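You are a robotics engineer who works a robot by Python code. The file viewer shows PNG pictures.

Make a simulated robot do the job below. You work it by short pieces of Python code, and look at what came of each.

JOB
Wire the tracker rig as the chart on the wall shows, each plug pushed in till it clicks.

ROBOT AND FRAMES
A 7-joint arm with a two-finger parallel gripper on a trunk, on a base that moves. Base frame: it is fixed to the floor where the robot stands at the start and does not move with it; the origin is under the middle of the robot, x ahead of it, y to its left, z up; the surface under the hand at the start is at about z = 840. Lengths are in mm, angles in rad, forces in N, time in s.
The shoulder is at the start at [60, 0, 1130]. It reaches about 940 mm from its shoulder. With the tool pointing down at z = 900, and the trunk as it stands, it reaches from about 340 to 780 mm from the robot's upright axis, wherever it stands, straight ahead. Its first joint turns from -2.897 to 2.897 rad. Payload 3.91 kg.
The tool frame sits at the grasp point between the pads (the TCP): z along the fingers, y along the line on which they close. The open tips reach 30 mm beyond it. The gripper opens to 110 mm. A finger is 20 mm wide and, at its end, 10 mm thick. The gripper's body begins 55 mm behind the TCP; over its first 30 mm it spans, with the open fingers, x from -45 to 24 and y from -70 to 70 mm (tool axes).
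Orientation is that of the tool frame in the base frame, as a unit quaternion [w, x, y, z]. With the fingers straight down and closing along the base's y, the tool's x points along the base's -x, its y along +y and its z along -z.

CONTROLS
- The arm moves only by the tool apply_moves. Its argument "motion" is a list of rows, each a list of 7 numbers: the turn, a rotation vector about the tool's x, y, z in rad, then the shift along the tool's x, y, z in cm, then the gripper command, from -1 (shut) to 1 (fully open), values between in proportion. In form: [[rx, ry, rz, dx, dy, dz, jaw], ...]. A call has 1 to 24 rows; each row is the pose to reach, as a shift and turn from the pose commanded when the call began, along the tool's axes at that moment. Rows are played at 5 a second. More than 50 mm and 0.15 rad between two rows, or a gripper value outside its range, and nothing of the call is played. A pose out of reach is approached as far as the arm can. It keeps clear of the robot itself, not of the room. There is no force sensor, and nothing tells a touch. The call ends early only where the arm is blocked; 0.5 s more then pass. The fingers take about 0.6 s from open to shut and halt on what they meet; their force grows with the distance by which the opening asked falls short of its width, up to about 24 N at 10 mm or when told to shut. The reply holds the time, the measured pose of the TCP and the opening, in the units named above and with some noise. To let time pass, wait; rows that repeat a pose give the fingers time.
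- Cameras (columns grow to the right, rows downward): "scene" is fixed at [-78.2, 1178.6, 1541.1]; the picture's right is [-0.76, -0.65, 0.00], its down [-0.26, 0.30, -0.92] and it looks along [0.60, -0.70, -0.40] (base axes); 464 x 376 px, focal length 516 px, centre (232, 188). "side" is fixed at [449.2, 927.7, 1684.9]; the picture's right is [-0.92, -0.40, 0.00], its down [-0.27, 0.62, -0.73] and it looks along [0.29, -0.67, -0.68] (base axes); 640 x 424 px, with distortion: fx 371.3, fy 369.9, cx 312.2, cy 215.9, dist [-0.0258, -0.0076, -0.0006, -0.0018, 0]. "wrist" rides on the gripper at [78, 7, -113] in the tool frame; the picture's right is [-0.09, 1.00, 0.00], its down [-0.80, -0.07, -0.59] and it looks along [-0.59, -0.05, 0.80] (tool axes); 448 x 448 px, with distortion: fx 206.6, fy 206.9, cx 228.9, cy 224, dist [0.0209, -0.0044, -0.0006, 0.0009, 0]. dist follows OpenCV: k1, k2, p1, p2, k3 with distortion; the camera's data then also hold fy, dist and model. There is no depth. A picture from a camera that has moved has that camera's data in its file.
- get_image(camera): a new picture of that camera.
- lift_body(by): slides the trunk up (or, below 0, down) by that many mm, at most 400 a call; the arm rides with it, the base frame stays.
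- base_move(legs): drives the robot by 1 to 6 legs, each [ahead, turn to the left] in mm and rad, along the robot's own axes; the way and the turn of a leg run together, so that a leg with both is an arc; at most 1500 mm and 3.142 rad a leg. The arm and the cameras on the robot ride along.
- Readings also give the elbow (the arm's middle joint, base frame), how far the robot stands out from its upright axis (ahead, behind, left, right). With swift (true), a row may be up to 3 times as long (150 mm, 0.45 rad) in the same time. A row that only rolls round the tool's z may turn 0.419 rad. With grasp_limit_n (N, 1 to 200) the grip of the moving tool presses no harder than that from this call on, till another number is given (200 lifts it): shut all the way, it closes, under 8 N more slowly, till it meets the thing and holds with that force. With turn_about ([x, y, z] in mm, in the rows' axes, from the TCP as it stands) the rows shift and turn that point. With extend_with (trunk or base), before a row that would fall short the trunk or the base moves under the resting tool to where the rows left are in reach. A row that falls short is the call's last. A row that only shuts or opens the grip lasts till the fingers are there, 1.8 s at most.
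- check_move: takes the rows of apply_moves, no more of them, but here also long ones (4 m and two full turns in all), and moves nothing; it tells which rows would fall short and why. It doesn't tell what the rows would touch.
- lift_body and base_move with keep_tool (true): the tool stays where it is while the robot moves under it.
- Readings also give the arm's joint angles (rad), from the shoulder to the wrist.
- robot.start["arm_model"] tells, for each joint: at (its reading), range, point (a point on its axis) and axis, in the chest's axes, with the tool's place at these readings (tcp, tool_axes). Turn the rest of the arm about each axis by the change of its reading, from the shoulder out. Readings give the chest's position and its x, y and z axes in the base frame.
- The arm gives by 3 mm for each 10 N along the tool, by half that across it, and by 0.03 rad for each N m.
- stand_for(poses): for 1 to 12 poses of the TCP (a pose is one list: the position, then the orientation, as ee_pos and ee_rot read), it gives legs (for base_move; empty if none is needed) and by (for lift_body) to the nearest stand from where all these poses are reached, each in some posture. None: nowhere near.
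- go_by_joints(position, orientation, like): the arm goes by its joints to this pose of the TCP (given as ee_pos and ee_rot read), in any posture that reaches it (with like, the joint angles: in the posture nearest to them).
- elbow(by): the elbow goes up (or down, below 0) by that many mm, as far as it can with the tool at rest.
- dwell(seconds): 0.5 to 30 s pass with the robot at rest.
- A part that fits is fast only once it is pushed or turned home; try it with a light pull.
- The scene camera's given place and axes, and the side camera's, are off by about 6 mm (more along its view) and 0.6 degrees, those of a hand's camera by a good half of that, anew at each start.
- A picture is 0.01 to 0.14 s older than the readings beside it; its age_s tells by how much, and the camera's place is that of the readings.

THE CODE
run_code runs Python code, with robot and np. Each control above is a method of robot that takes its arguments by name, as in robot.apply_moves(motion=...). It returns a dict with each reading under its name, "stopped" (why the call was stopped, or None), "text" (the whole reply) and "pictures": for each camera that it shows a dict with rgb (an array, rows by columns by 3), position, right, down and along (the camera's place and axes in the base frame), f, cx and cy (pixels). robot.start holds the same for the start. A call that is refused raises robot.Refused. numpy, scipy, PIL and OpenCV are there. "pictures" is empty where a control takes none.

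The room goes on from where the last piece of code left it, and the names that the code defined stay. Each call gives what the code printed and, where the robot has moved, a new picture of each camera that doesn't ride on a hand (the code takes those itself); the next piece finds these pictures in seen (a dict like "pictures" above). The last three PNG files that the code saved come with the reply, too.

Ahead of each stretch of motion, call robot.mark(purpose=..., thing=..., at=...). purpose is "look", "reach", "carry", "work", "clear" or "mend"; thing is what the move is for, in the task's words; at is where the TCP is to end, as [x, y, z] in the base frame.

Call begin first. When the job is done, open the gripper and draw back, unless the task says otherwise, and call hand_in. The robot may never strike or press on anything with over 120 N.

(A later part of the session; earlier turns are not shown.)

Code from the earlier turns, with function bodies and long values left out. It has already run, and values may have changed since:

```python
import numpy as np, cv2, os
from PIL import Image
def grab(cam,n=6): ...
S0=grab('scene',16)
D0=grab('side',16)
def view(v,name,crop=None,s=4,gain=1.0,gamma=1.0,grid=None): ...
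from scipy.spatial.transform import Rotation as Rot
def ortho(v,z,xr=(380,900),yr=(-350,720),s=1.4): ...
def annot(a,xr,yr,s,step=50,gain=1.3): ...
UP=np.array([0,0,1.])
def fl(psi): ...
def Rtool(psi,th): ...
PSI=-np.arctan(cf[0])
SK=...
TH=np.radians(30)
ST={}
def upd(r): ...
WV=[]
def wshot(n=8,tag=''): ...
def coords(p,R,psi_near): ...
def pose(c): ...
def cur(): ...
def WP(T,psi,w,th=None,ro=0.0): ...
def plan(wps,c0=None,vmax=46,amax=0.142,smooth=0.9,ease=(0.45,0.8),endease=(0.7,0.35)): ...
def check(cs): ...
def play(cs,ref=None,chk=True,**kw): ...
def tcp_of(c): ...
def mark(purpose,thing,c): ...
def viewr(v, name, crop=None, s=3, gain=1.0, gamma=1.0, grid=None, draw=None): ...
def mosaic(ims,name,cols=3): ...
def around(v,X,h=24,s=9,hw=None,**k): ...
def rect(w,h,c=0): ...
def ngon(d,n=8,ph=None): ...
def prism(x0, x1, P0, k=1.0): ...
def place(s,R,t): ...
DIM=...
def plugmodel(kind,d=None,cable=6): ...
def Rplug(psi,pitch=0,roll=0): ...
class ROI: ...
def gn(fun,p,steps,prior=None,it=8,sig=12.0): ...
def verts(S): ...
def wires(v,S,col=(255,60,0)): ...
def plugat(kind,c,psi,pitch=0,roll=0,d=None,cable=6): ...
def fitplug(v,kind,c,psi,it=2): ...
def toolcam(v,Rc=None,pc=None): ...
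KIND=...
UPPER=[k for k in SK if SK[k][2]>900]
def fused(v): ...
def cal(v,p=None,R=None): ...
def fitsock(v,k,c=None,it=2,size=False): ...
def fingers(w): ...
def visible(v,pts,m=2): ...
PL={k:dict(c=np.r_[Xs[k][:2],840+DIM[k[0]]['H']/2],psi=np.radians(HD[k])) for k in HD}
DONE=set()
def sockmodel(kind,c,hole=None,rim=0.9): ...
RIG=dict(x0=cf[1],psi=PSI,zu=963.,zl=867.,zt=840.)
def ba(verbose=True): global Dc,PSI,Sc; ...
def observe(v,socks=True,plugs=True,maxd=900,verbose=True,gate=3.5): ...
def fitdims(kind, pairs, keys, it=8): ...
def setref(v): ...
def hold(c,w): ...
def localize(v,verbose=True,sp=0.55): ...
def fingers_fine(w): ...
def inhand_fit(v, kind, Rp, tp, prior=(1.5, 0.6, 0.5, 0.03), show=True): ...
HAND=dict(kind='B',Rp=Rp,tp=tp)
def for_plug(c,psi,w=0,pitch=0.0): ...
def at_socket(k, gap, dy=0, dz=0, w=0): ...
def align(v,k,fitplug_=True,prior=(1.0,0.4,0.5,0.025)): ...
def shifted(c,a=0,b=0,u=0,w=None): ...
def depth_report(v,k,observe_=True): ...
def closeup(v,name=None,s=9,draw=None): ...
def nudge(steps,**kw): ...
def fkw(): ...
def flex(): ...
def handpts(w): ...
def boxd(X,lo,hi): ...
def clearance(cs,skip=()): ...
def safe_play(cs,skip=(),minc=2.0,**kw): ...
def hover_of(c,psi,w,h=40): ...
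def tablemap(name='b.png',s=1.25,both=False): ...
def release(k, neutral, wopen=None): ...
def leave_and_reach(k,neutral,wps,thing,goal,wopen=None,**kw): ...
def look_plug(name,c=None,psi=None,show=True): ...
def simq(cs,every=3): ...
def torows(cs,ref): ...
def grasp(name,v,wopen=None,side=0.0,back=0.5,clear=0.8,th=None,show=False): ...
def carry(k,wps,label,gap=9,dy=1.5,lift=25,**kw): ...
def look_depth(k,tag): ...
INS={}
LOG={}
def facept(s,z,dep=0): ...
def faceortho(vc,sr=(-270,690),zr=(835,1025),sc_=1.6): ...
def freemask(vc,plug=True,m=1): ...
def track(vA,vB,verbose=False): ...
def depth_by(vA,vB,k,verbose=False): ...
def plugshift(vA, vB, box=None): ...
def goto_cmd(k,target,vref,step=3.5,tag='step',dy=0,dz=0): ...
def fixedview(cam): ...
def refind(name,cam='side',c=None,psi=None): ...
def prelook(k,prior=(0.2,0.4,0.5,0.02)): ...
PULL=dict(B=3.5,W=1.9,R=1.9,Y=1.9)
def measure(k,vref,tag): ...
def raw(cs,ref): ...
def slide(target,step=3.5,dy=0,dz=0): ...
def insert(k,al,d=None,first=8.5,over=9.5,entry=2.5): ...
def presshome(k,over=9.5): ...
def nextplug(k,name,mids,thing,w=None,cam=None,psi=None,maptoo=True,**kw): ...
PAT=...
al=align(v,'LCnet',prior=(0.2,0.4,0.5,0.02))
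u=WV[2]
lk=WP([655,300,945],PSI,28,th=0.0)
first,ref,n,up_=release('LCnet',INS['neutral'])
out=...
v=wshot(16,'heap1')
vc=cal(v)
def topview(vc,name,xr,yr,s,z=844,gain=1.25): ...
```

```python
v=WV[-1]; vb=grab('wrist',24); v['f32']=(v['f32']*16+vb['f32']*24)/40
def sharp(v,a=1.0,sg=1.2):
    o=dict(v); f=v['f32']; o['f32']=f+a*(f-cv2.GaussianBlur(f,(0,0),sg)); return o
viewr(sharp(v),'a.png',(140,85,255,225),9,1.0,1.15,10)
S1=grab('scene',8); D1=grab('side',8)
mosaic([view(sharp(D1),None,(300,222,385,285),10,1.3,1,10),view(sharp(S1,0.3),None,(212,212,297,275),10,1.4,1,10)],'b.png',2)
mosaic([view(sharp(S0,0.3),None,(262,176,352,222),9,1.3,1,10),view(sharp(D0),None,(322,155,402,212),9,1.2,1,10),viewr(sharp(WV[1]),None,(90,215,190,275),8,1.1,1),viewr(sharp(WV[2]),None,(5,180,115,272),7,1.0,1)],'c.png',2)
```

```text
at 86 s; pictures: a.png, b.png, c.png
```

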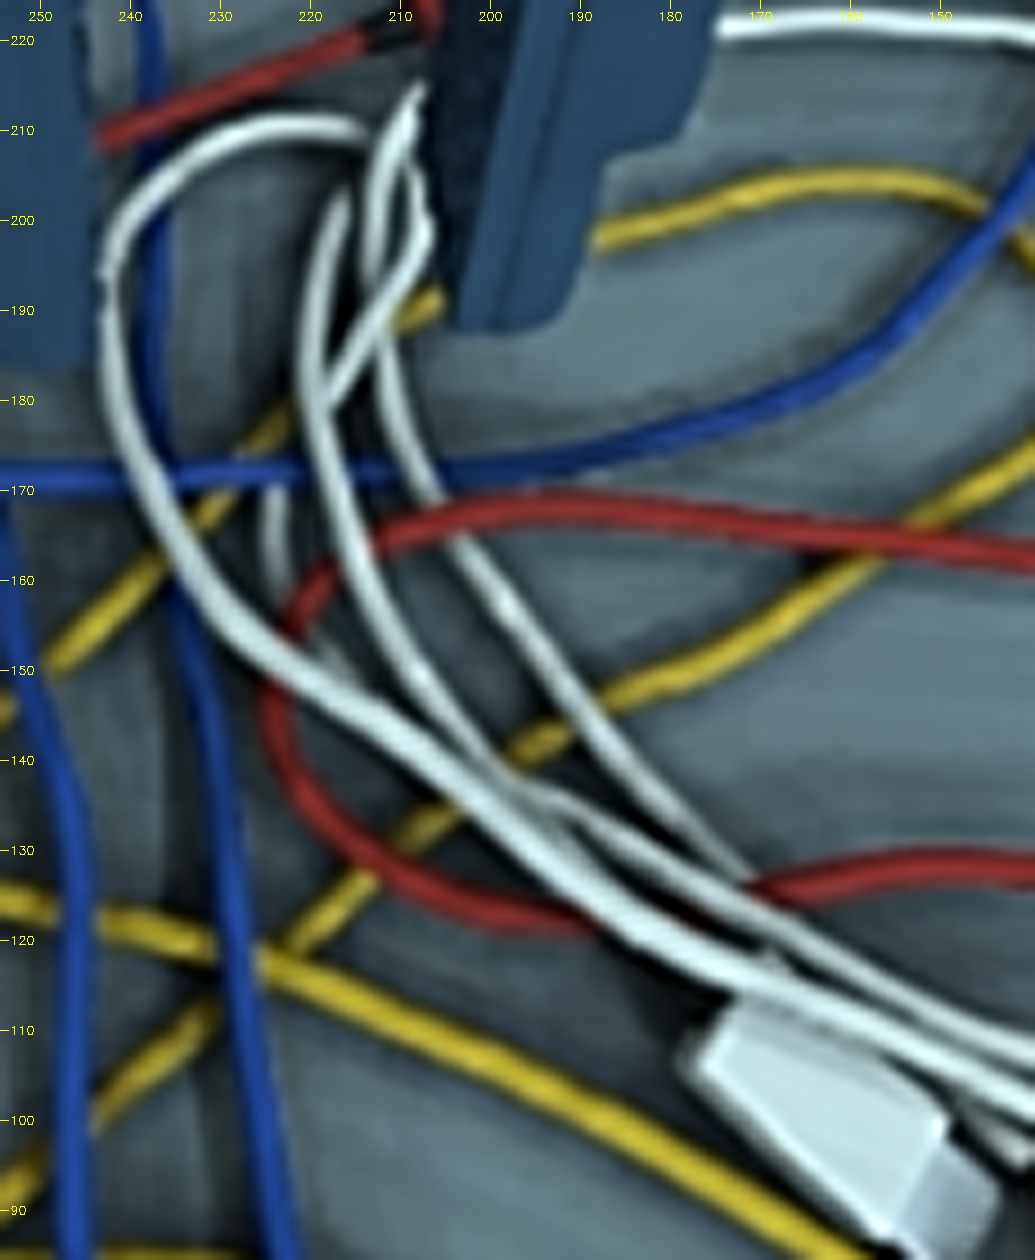

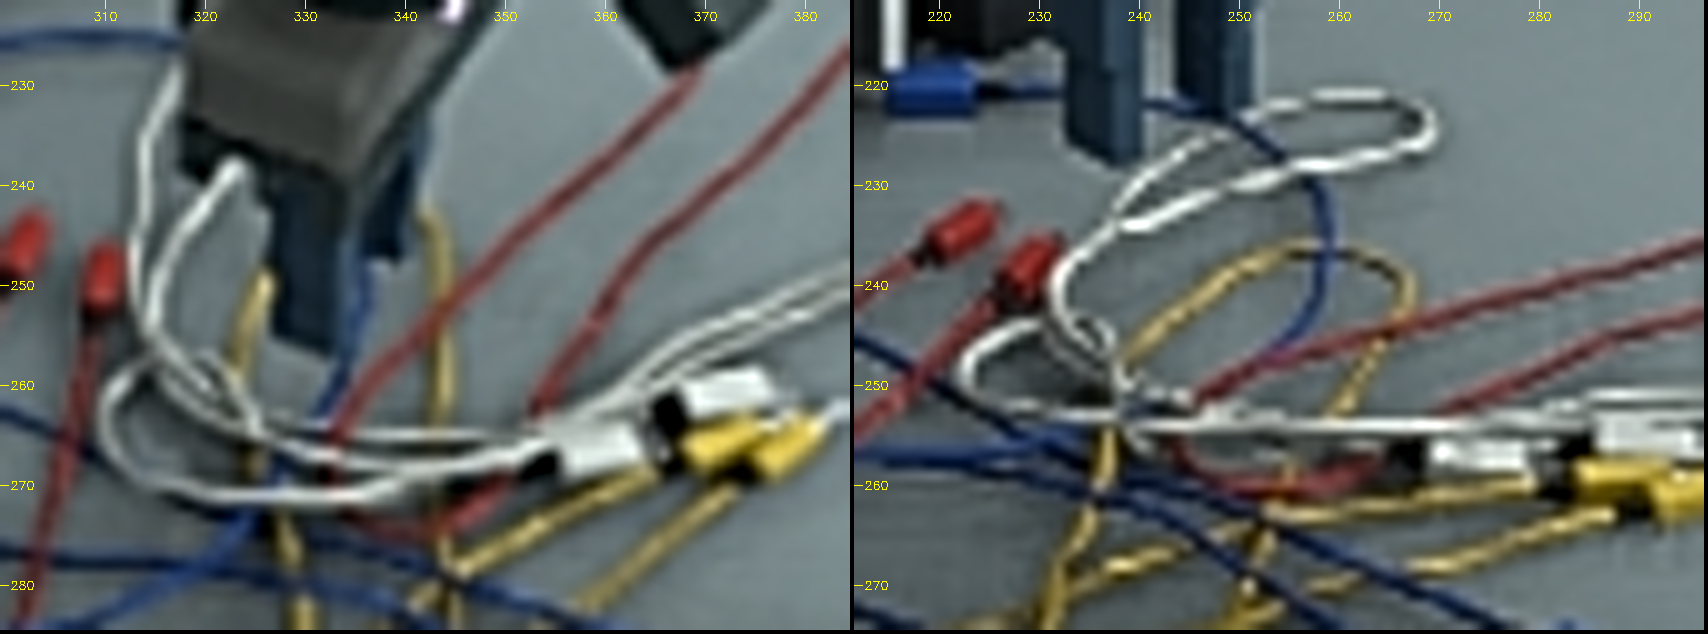

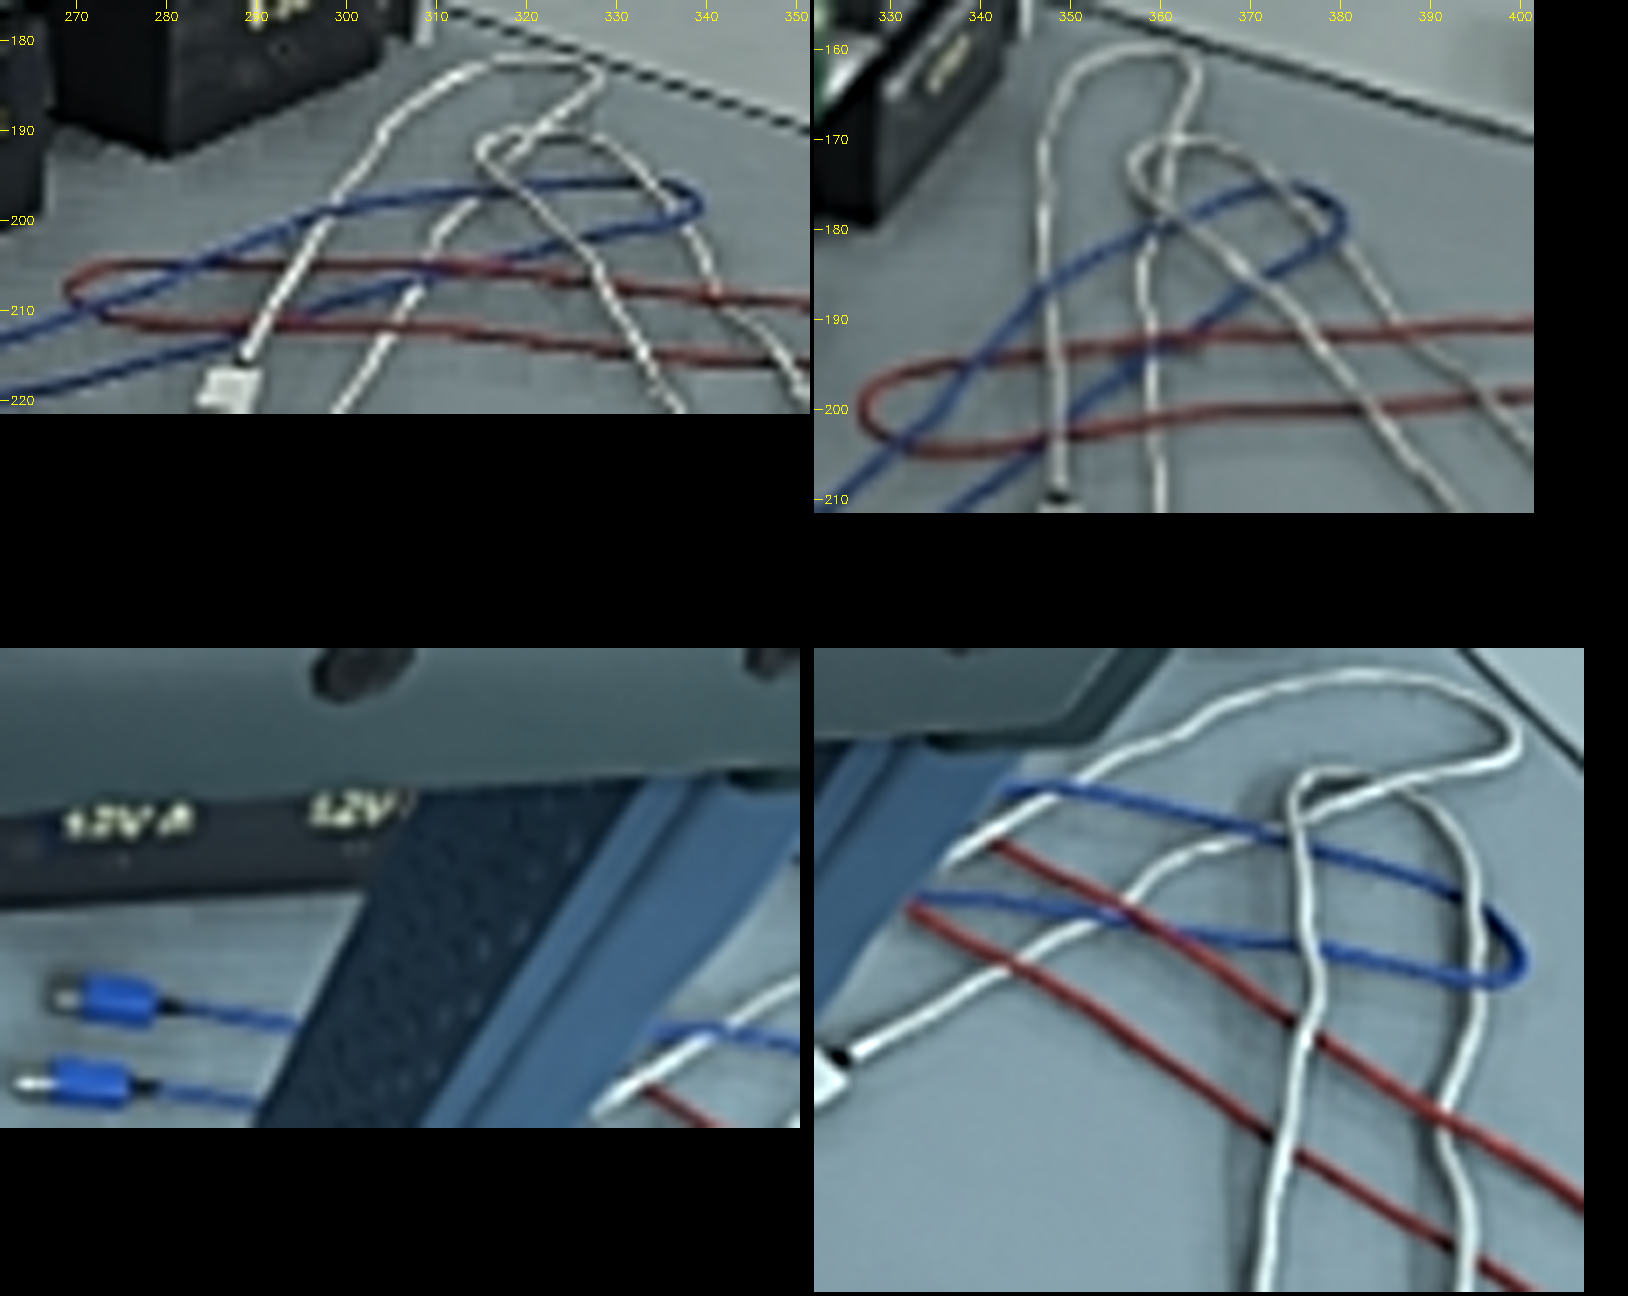

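```python
PL['W3a']=dict(c=np.array([510,110,845.]),psi=np.radians(-125)); PL['W3b']=dict(c=np.array([498,73,845.]),psi=np.radians(-120))
refind('W3a'); refind('W3b')
PL['R2a']=dict(c=np.array([584,-36,846.]),psi=np.radians(-100)); PL['R2b']=dict(c=np.array([546,-33,846.]),psi=np.radians(-100)); refind('R2a'); refind('R2b')
def reach(name,mids,thing,w=None,psi=None,maptoo=False,h=40,**kw):
    c=PL[name]['c']; ps=PL[name]['psi'] if psi is None else psi; w=w or DIM[name[0]]['W']+16; ST['thing']=thing
    mark('reach',thing,WP(c,ps,w))
    safe_play(plan([WP(m[:3],np.radians(m[3]),w,th=np.radians(m[4] if len(m)>4 else 22)) for m in mids]+[hover_of(c,ps,w,h)],**kw))
    v=look_plug(name,psi=ps)
    if maptoo: tablemap(s=1.0)
    return v
v=reach('W3a',[(560,170,935,-85,15)],'white cable plug',w=28)
topview(cal(v),'b.png',(440,660),(20,280),3.2);
```

```text
W3a by side [510.6 111.7 845.5] psi -121.7 e 13.4 moved [0.6 1.7 0. ]
W3b by side [497.6  78.5 845.5] psi -112.7 e 16.8 moved [-0.4  5.5  0. ]
R2a by side [585.6 -25.2 846.5] psi -104.4 e 5.6 moved [ 1.6 10.8  0. ]
R2b by side [546.4 -26.7 846.5] psi -106.3 e 4.6 moved [0.4 6.3 0. ]
 clearance {}
t 89.7 tip [512.9 120.  886.4] psi -121.8 th 30.0 roll -0.2 w 27.9 q [-0.67  0.51 -0.82  2.22 -0.18  0.76  2.07] stop: None
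  rows 17 err [-2.9 -0.2 -0.4] [-0.0026 -0.0004 -0.0041]
W3a [508.6 109.4 845.5] psi -128.5 e 17.3 moved [-2.  -2.3  0. ] socket obs 0
at 90 s; pictures: scene, side, a.png, b.png
```

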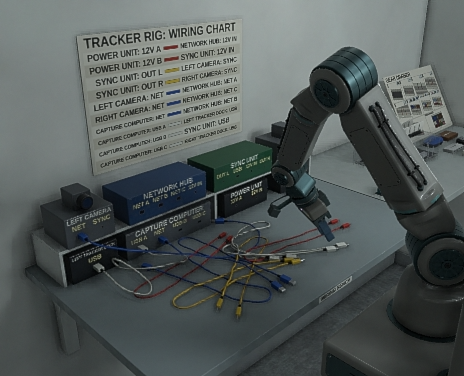

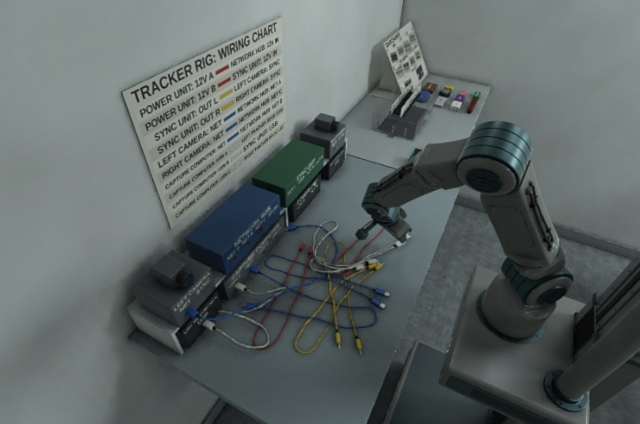

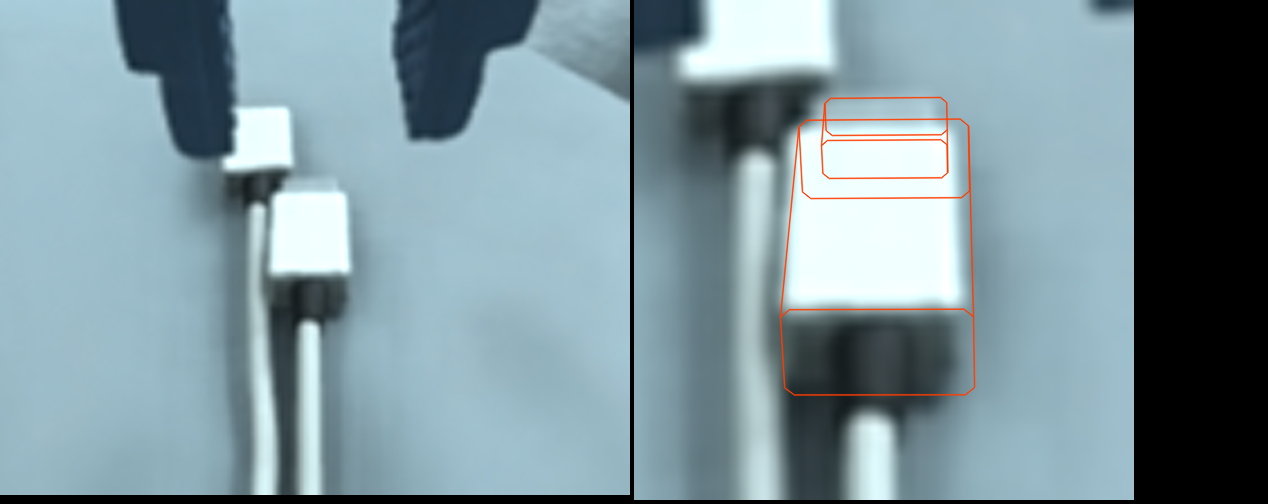

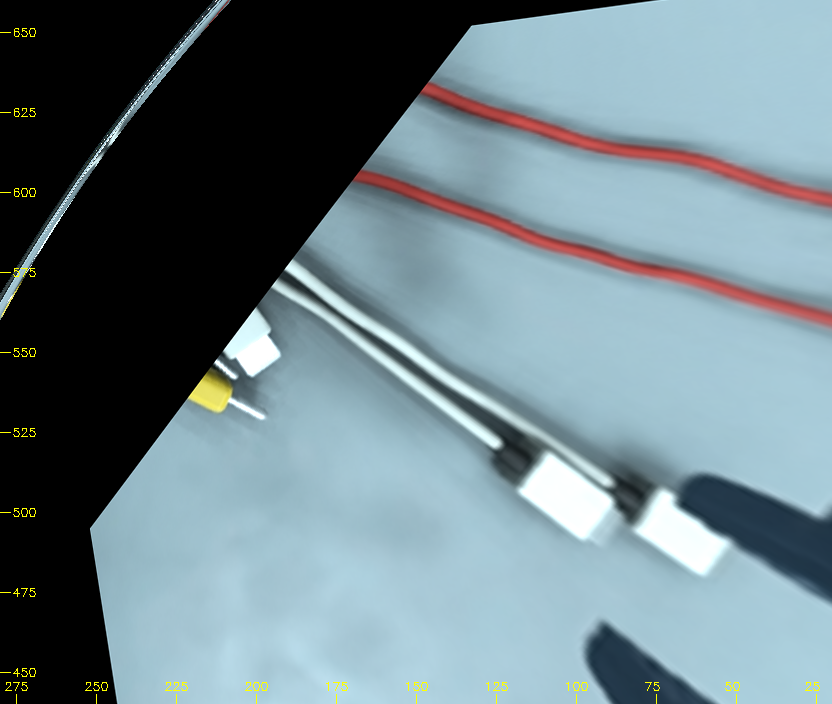

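```python
def fitmany(v,items,cab=None,extra=None,m=3):
    # items: list of (kind,c,psi); x,y,psi of each are fitted together, fingers hide what is behind them
    vc=cal(v); cab=cab or [6]*len(items); p=np.ravel([[c[0],c[1],ps] for _,c,ps in items])
    S=lambda p:[s for i,(k,c,_) in enumerate(items) for s in plugat(k,[p[3*i],p[3*i+1],c[2]],p[3*i+2],cable=cab[i])]
    for blur in (1.4,0.85):
        pts=verts([s for i,(k,c,_) in enumerate(items) for s in plugat(k,[p[3*i],p[3*i+1],c[2]],p[3*i+2],cable=0)])
        ro=ROI(vc,pts,m=m,blur=blur); base=ro.cast([place(s,vc['Rt'],vc['P']) for s in fingers_fine(v['w'])]+(extra or []))
        p,e,sd=gn(lambda p:ro.resid(S(p),base),p,[0.5,0.5,0.03]*len(items),[5,5,0.2]*len(items))
    out=[(np.r_[p[3*i:3*i+2],items[i][1][2]],p[3*i+2]) for i in range(len(items))]
    print([(np.round(c,1).tolist(),round(np.degrees(ps),1)) for c,ps in out],'e %.1f'%e); return out,S(p)
v=WV[-1]; vc=cal(v)
out,S=fitmany(v,[('W',PL['W3a']['c'],PL['W3a']['psi']),('W',np.array([497,74,845.5]),np.radians(-122))],cab=[6,45])
for k,(c,ps) in zip(['W3a','W3b'],out): PL[k]=dict(c=c,psi=ps)
f,l=fl(PL['W3a']['psi']); print('W3b in W3a frame',np.array([f,l])@(PL['W3b']['c']-PL['W3a']['c']))
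Image.fromarray(around(vc,(out[0][0]+out[1][0])/2,32,12,gain=1.0,draw=wires(vc,S))).save('a.png')
```

```text
[([508.8, 109.1, 845.5], np.float64(-127.6)), ([498.2, 74.7, 845.5], np.float64(-125.3))] e 12.0
W3b in W3a frame [33.66504704 12.62081496]
at 90 s; pictures: a.png
```

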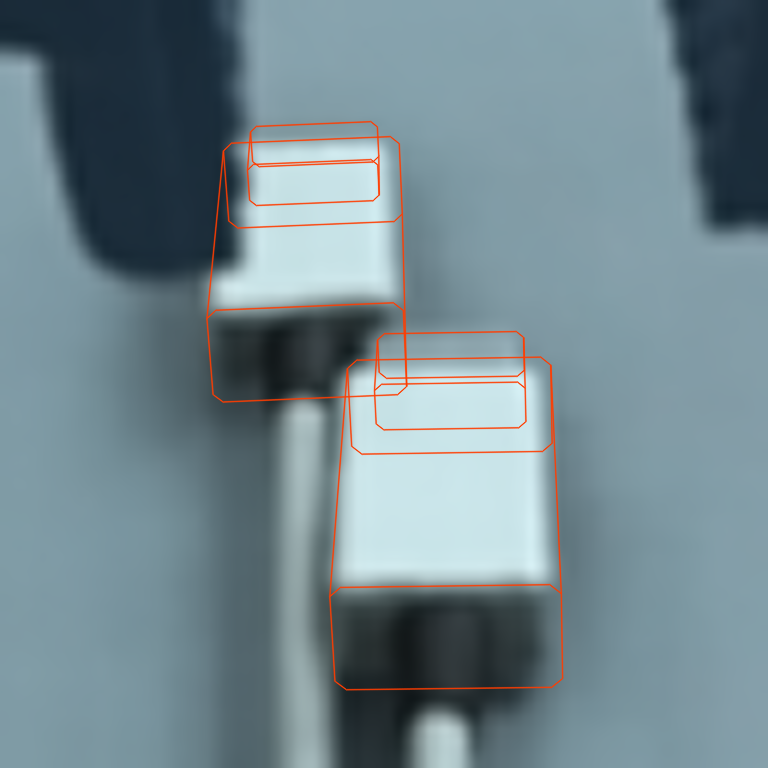

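```python
setref(v); c=PL['W3a']['c']; ps=PL['W3a']['psi']; f,l=fl(ps); zt=RIG['zt']+5
Q=lambda a,b,h,w=28:WP(np.r_[c[:2],zt+h]+a*f+b*l,ps,w)
cs=plan([Q(33,-22,24),Q(35,-22,1.8)],vmax=30,smooth=0.35,endease=(0.5,0.25))
cs+=[Q(35,-16,1.6),Q(35,-8,1.6),Q(34,1.5,1.6),Q(28,2,1.6),Q(16,1.5,1.6),Q(5,0.5,1.4),Q(-0.5,0,0.9)]
safe_play(cs)
v=wshot(10,'around W3a'); vc=cal(v)
out,S=fitmany(v,[('W',c,ps)])
mosaic([viewr(v,None,(160,150,300,250),6,1.0,1,draw=wires(vc,S))],'a.png',1)
```

```text
clearance {'table_f': (0.9, 11)}
t 92.5 tip [508.5 109.4 847.4] psi -127.7 th 30.1 roll -0.0 w 27.9 q [-0.58  0.62 -0.76  2.21 -0.08  0.7   2.09] stop: None
  rows 12 err [-0.6 -0.1  0.7] [-0.0006  0.0011 -0.0008]
[([510.5, 107.3, 845.5], np.float64(-125.3))] e 9.3
at 92 s; pictures: scene, side, a.png
```

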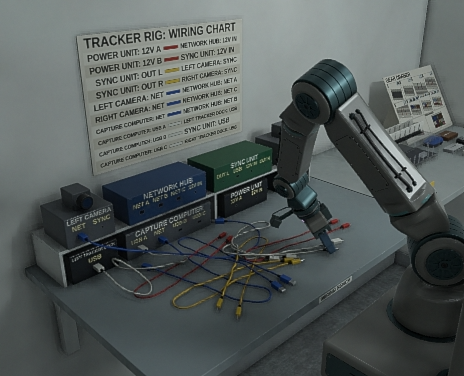

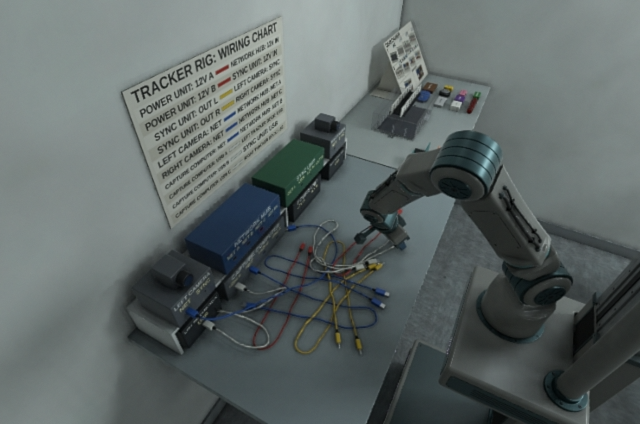

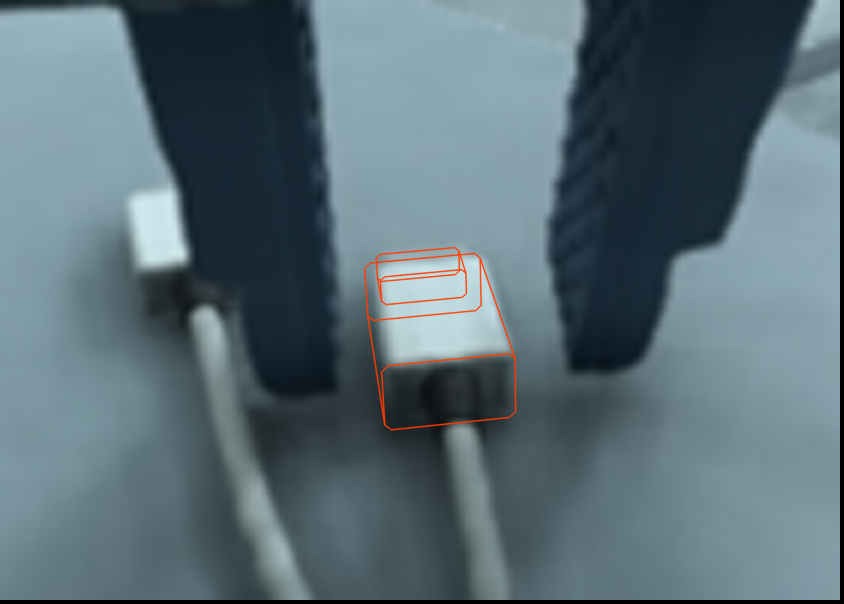

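```python
def after_close(name,c,ps,g,th=None):
    th=TH if th is None else th; kind=name[0]; d=DIM[kind]; PL.pop(name,None)
    v=wshot(10,'grasp '+name); v['obs']={}; pf,Rf=fused(v); pc,Rc=pose(g); P_=0.6*pf+0.4*pc
    Rp=Rf.T@Rplug(coords(pf,Rf,ps)[3]); tp=Rf.T@(c-P_); tp[1]=0
    Rp=Rot.from_rotvec([0,Rot.from_matrix(Rp@Rtool(0,th)).as_rotvec()[1],0]).as_matrix()@Rtool(0,th).T
    HAND.update(kind=kind,Rp=Rp,tp=tp,name=name,v=v); print(' tp',np.round(tp,2)); inhand_fit(v,kind,Rp,tp,prior=(0.3,0.4,0.5,0.02))
    ST['p'],ST['R']=P_,Rf
    if not (d['W']-3.5<ST['w']<d['W']+1.5): raise RuntimeError('odd width')
    return v
g=ST['cmd'].copy(); play([hold(g,0)],ref=pose(g),chk=False); after_close('W3a',out[0][0],ps,g)
al=carry('CB',[WP([520,215,930],np.radians(-110),0,th=np.radians(24)),WP([590,345,935],np.radians(-45),0,th=np.radians(22)),WP([735,345,905],np.radians(-8),0,th=np.radians(28))],'white cable plug to CAPTURE COMPUTER: USB B',lift=35); tablemap(s=1.2)
```

```text
t 93.0 tip [508.7 109.6 847.2] psi -127.7 th 30.1 roll -0.0 w 15.0 q [-0.58  0.62 -0.76  2.21 -0.08  0.7   2.09] stop: None
  rows 1 err [-0.4  0.1  0.5] [-0.0006  0.0011 -0.0008]
 tp [ 0.45  0.   32.19]
 in hand d(along,across,up,pitch) [ 0.166  0.33  -0.118  0.008] sd [0.27  0.078 0.223 0.011] e 13.8
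 clearance {'table_f': (15.9, 0)}
t 97.4 tip [833.1 328.1 869.3] psi -4.9 th 30.2 roll -0.1 w 15.1 q [-0.27  0.68 -0.05  1.72 -0.37  0.25  0.58] stop: None
  rows 20 err [-0.9  2.5 -0.3] [-0.0025  0.0021 -0.0018]
pre CB | CC 0.2/0.1
 localized [-0.    0.09 -0.1 ] [-0.  0.  0.] rms 0.02
 plug d(along,across,up,pitch) [ 0.337  0.233 -0.667 -0.003] socket d(y,z) [0.23 0.14] sd [0.18 0.06 0.15 0.01 0.23 0.18] e 14.7
 socket-tip (ahead,left,up): map [ 9.64 -3.23  0.04] picture [ 9.3  -3.23  0.9 ]
 elbow [449.2, 306.5, 1302.3]
at 97 s; pictures: scene, side, a.png, b.png
```

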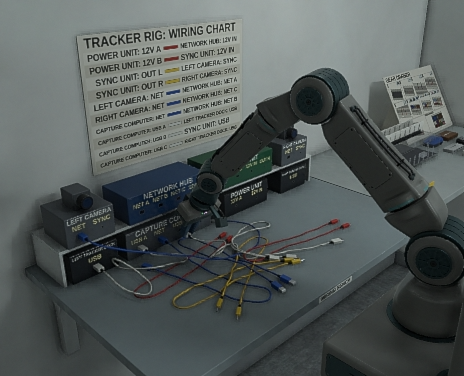

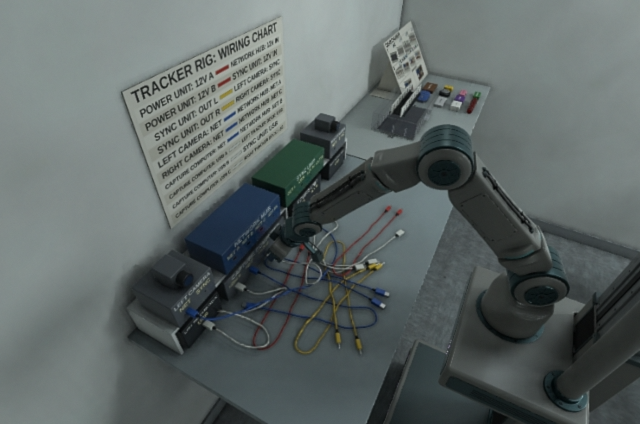

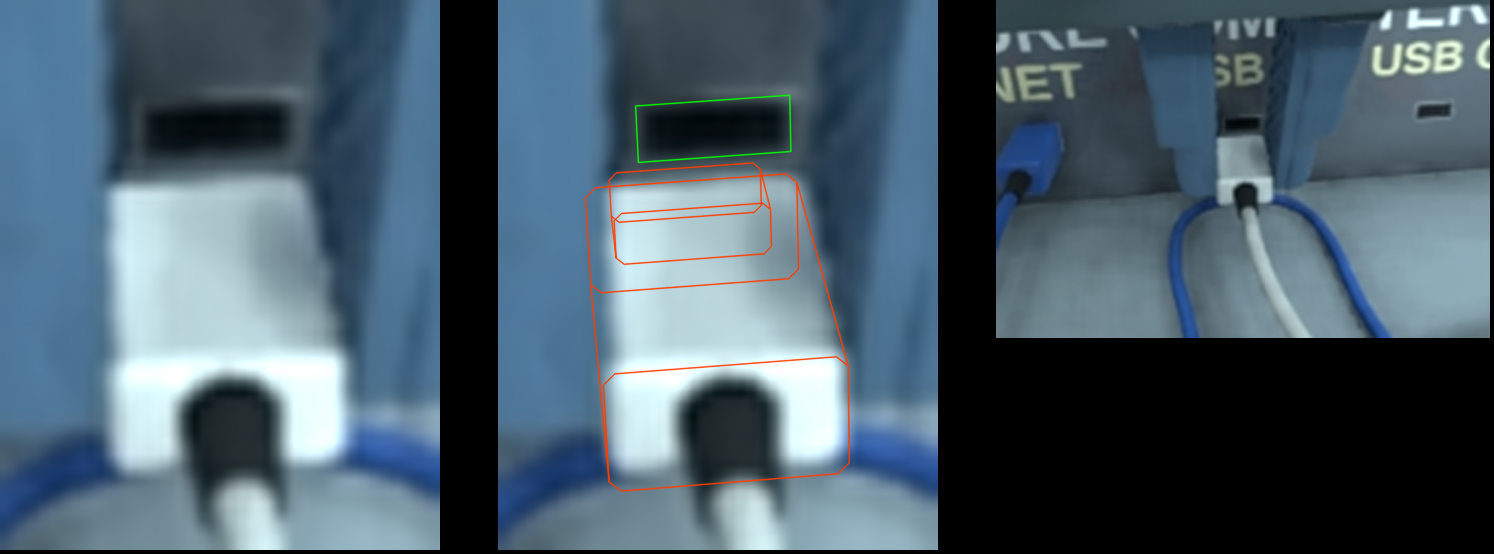

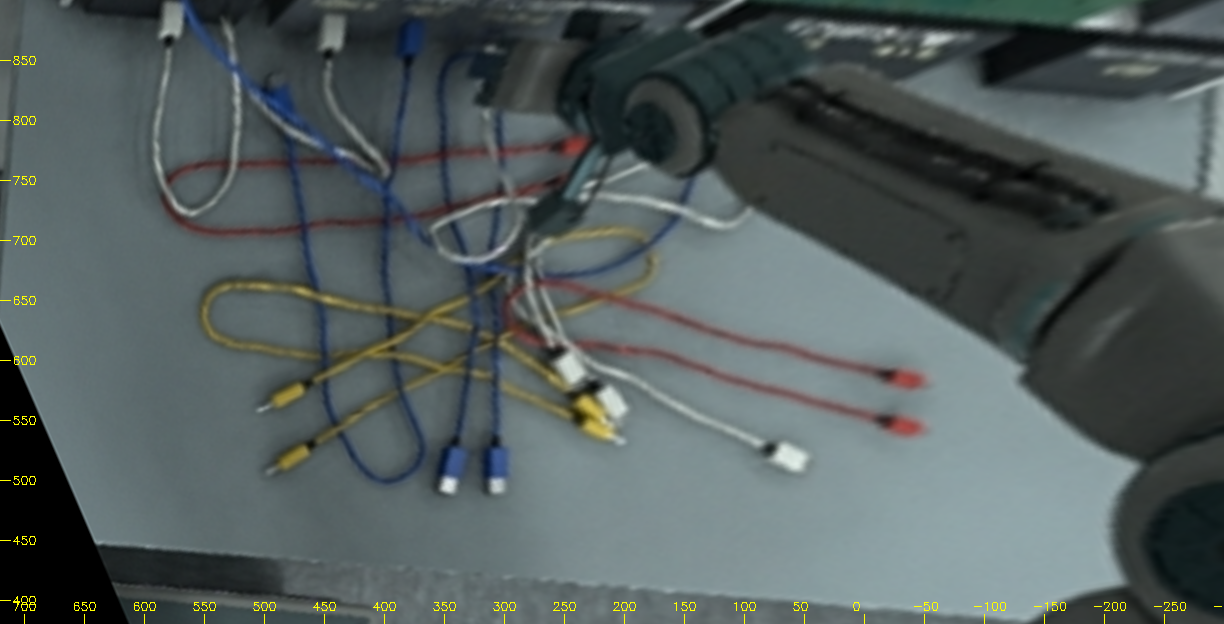

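```python
def leave_to(k,wps,purpose,thing,goal):
    DONE.add(k); first,ref,n,up_=release(k,INS['neutral'])
    out=plan([up_]+wps,c0=n,ease=(0.3,0.6)); cl=clearance(out,(k,)); t=check(out); print(' clearance',cl,t)
    if any(x[0]<2 for x in cl.values()) or 'every row is in reach' not in t: raise RuntimeError('path')
    mark('clear',ST['thing'],n); play(first,ref=ref,chk=False); ST['thing']=thing
    mark(purpose,thing,goal); return play(out,ref=pose(n),chk=False)
if insert('CB',al):
    refind('W3b',c=np.array([519,63,845.]),psi=np.radians(-113))
    leave_to('CB',[WP([770,300,935],np.radians(-20),30,th=np.radians(20)),WP([672,195,935],np.radians(-62),30,th=np.radians(5))],'reach','white cable plug',WP(PL['W3b']['c'],PL['W3b']['psi'],30))
    v=wshot(20,'heap2'); topview(cal(sharp(v,0.7)),'b.png',(520,800),(120,400),4.2,gain=1.1)
```

```text
correction [ 9.47 -3.23  0.47]
 in cmd 8.5 depth 2.96 (of 6.8) lag 5.5 left 0.48 up 1.22 | read [-4.   0.6  0.9] [  5. -13.   2.] plug px [-0.09 -0.16] 0.07 w 15.0 
 home cmd 15.8 depth 4.98 (of 6.8) lag 10.8 left 0.30 up 1.21 | read [-10.6   1.    1.2] [  2. -25.  -2.] plug px [-0.18 -0.24] 0.1 w 15.0 
 pull cmd 3.1 depth 4.86 (of 6.8) lag -1.8 left 0.27 up 1.27 | read [ 1.9 -0.2 -0.1] [ 3. -0.  3.] plug px [-0.25 -0.16] 0.08 w 15.0 
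 CHECK IT
at 101 s; pictures: scene, side, a.png
```

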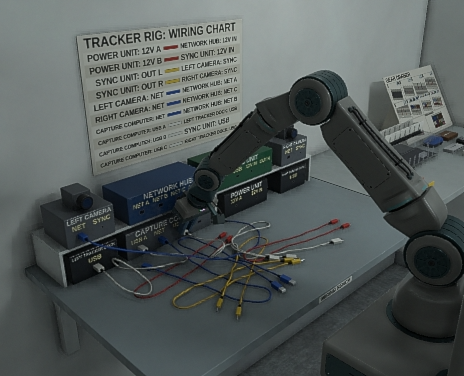

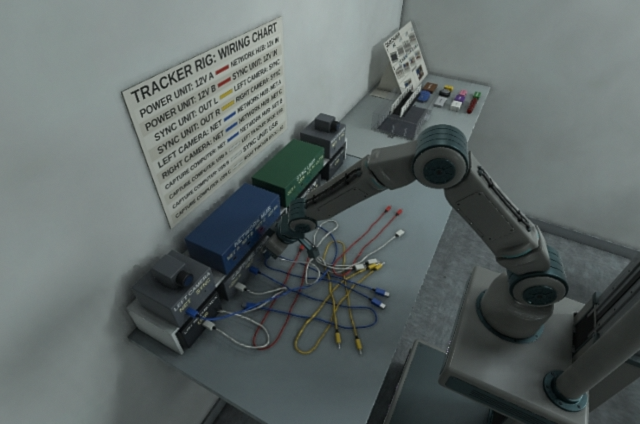

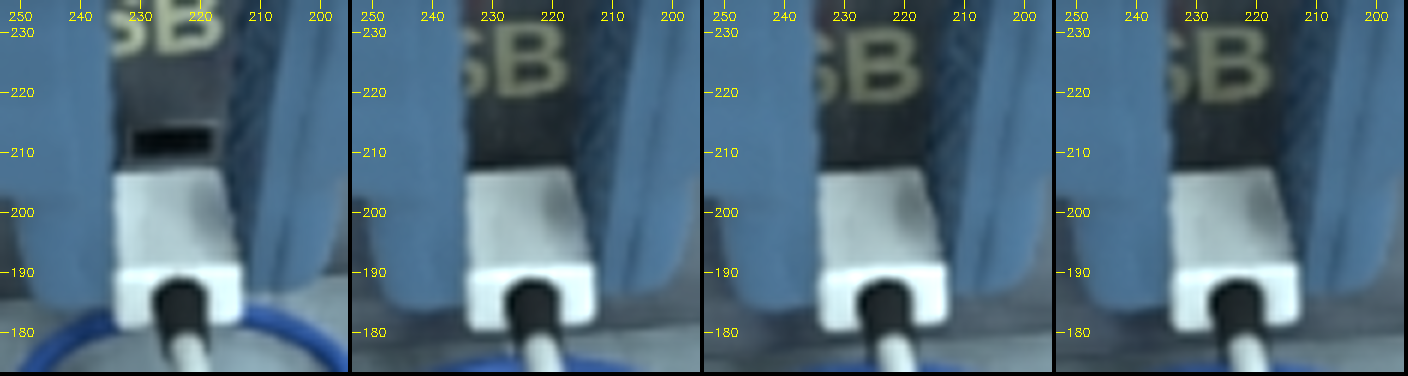

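```python
def presshome(k,over=9.5):
    kind=KIND[k]; tl=DIM[kind]['tl']; v0=INS['v0']
    r=slide(tl-0.5+over); v2,e2,s2=measure(k,v0,'home')
    if r['stopped']: return [closeup(v2,s=6)]
    slide(e2[0]-PULL[kind],step=5); v3,e3,s3=measure(k,v0,'pull'); INS['neutral']=e3[0]-INS['cmd']+0.3; LOG[k]=(e2,e3)
    INS['ok']=bool(abs(e2[0]-e3[0])<0.4 and e2[0]+max(0,e2[2])*1.0>tl-1.8 and np.abs(s3).max()<1.0); print(' OK' if INS['ok'] else ' CHECK IT')
    return [closeup(v2,s=6),closeup(v3,s=6)]
refind('W3b',c=np.array([519,63,845.]),psi=np.radians(-113))
leave_to('CB',[WP([770,300,935],np.radians(-20),30,th=np.radians(20)),WP([672,195,935],np.radians(-62),30,th=np.radians(5))],'reach','white cable plug',WP(PL['W3b']['c'],PL['W3b']['psi'],30))
v=wshot(20,'heap2'); topview(cal(sharp(v,0.7)),'b.png',(520,800),(120,400),4.2,gain=1.1);
```

```text
W3b by side [519.7  65.9 845.5] psi -116.0 e 5.5 moved [0.7 2.9 0. ]
 clearance {'rig': (13.0, 0)} every row is in reach
t 101.4 tip [846.7 323.6 870.6] psi -4.3 th 30.1 roll 0.2 w 30.0 q [-0.23  0.7  -0.01  1.67 -0.36  0.28  0.54] stop: None
  rows 2 err [-1.1  0.6  0.6] [0.0073 0.0019 0.0038]
t 104.0 tip [672.3 193.4 935.7] psi -61.7 th 5.0 roll -0.1 w 30.0 q [-0.13  0.41 -0.18  1.87 -0.    0.83  0.96] stop: None
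  rows 11 err [ 0.3 -1.6  0.7] [ 0.006  -0.0001 -0.0016]
at 104 s; pictures: scene, side, b.png
```

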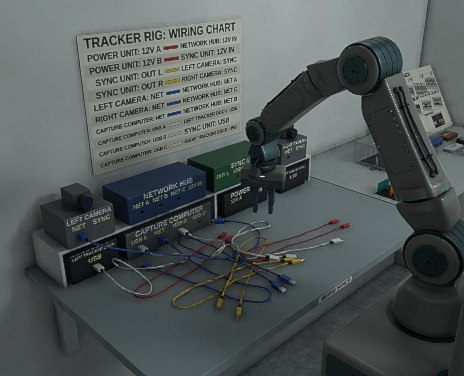

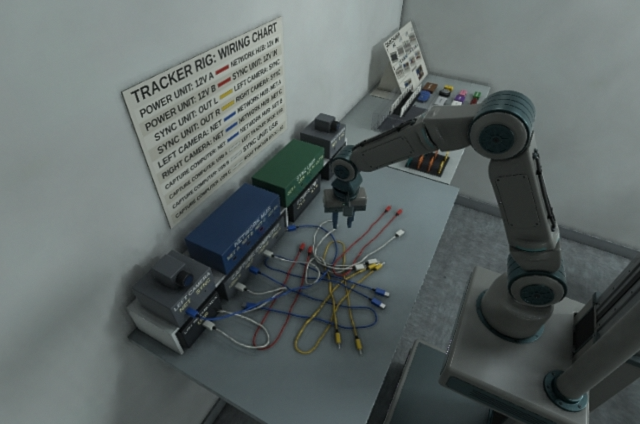

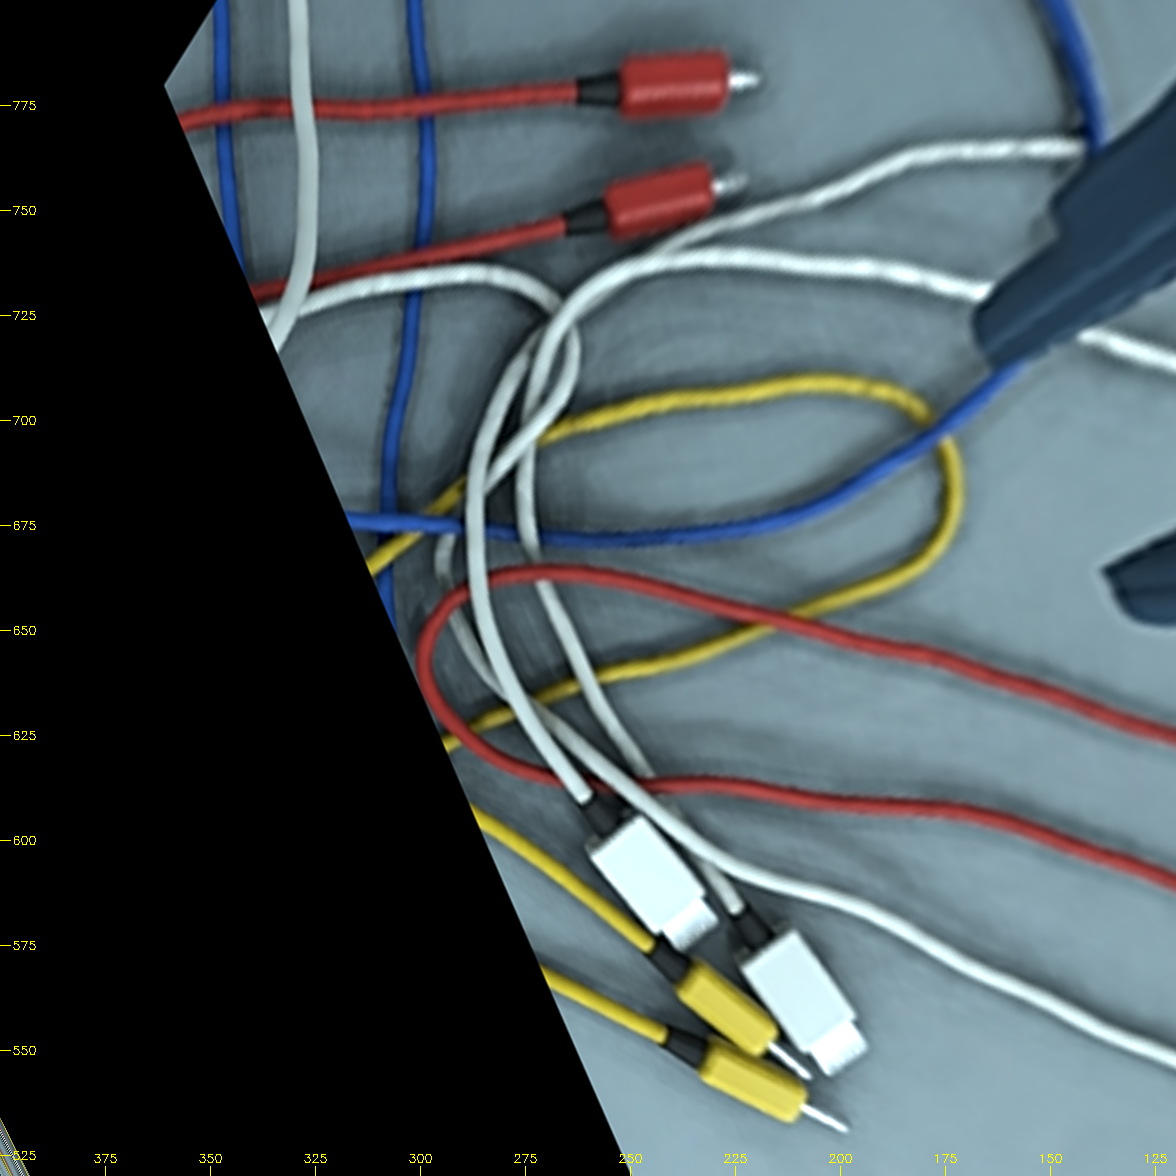

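```python
ST['thing']='blue cable'
g=WP([711,163,845],np.radians(-43),16,th=np.radians(20))
mark('mend','blue cable threaded through the white loop',g)
f,l=fl(g[3]); safe_play(plan([WP(np.r_[g[:2],885]-12*f,g[3],16,th=g[4])]))
v=wshot(14,'hover B3 tail'); topview(cal(v),'a.png',(650,870),(80,260),5,gain=1.15);
```

```text
clearance {}
t 105.7 tip [701.1 171.2 884.1] psi -42.9 th 20.0 roll 0.1 w 16.4 q [-0.21  0.48 -0.24  1.99 -0.26  0.43  0.9 ] stop: None
  rows 5 err [-1.1  0.1 -0.9] [0.0025 0.0002 0.0011]
at 106 s; pictures: scene, side, a.png
```

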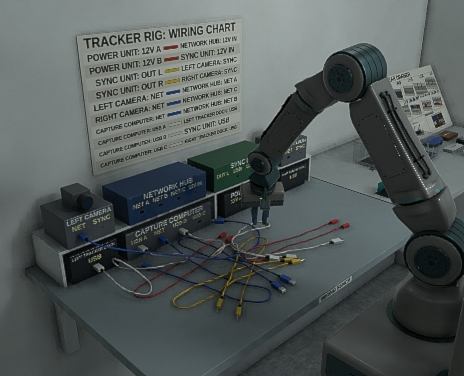

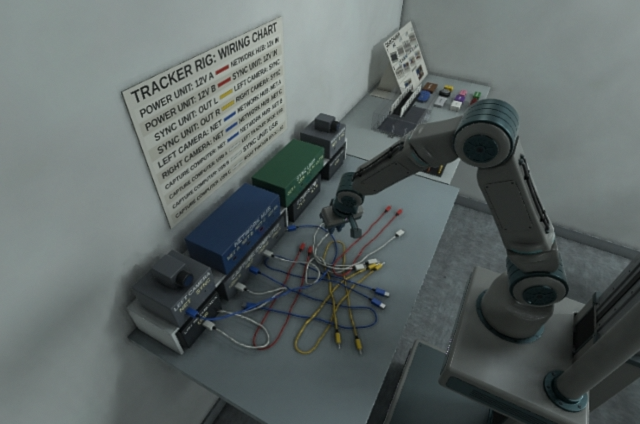

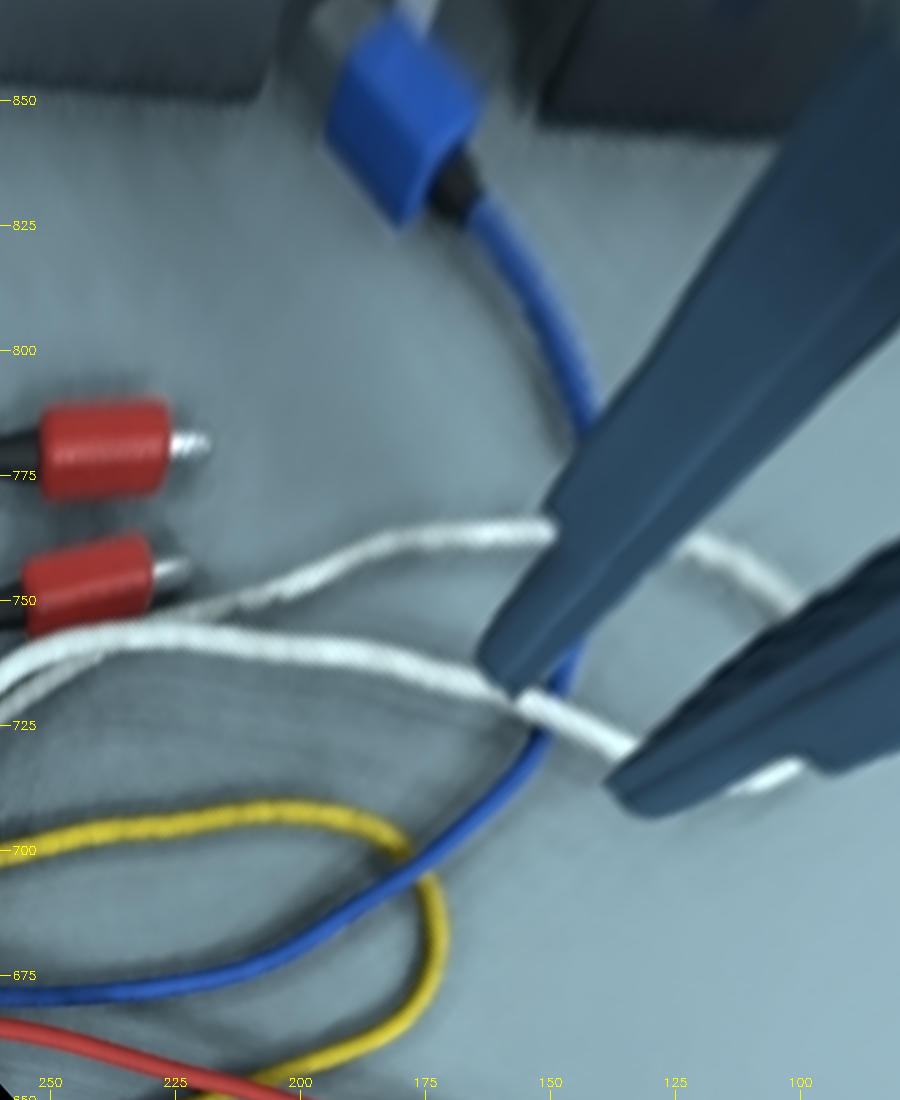

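```python
setref(v); th=np.radians(20); ps=np.radians(-46); f,l=fl(ps)
g=WP([710.5,161,RIG['zt']+10*np.sin(th)+0.6],ps,13,th=th)
cs=plan([WP(g[:3]-2*f+14*UP,ps,13,th=th),g],vmax=30,smooth=0.4,endease=(0.5,0.2)); safe_play(cs+[g,hold(g,0)])
if 1.5<ST['w']<6:
    e=WP([640,205,862],np.radians(-35),0,th=np.radians(25)); mark('mend','blue cable',WP([550,265,872],np.radians(-33),0))
    safe_play(plan([WP([700,170,855],ps,0,th=th),e],vmax=22,smooth=0.5))
v=wshot(10,'pull B3 tail'); viewr(v,'a.png',(130,130,360,260),5,1.2,0.9); Image.fromarray(view(grab('scene',3),None,(195,200,310,275),8,1.5,0.9)).save('b.png')
```

```text
clearance {'table_f': (0.6, 3)}
t 107.4 tip [709.9 160.5 844.9] psi -46.4 th 19.9 roll 0.0 w 2.6 q [-0.21  0.58 -0.26  1.96 -0.24  0.36  0.95] stop: None
  rows 6 err [-0.6 -0.5  0.1] [-0.0071 -0.0014  0.0003]
 clearance {'table_f': (5.5, 0)}
t 109.0 tip [639.9 206.2 862.6] psi -35.0 th 24.7 roll -0.1 w 2.6 q [-0.52  0.42 -0.49  2.28 -0.41  0.14  1.03] stop: None
  rows 6 err [-0.1  1.2  0.6] [-0.0005 -0.005  -0.0012]
at 109 s; pictures: scene, side, a.png, b.png
```

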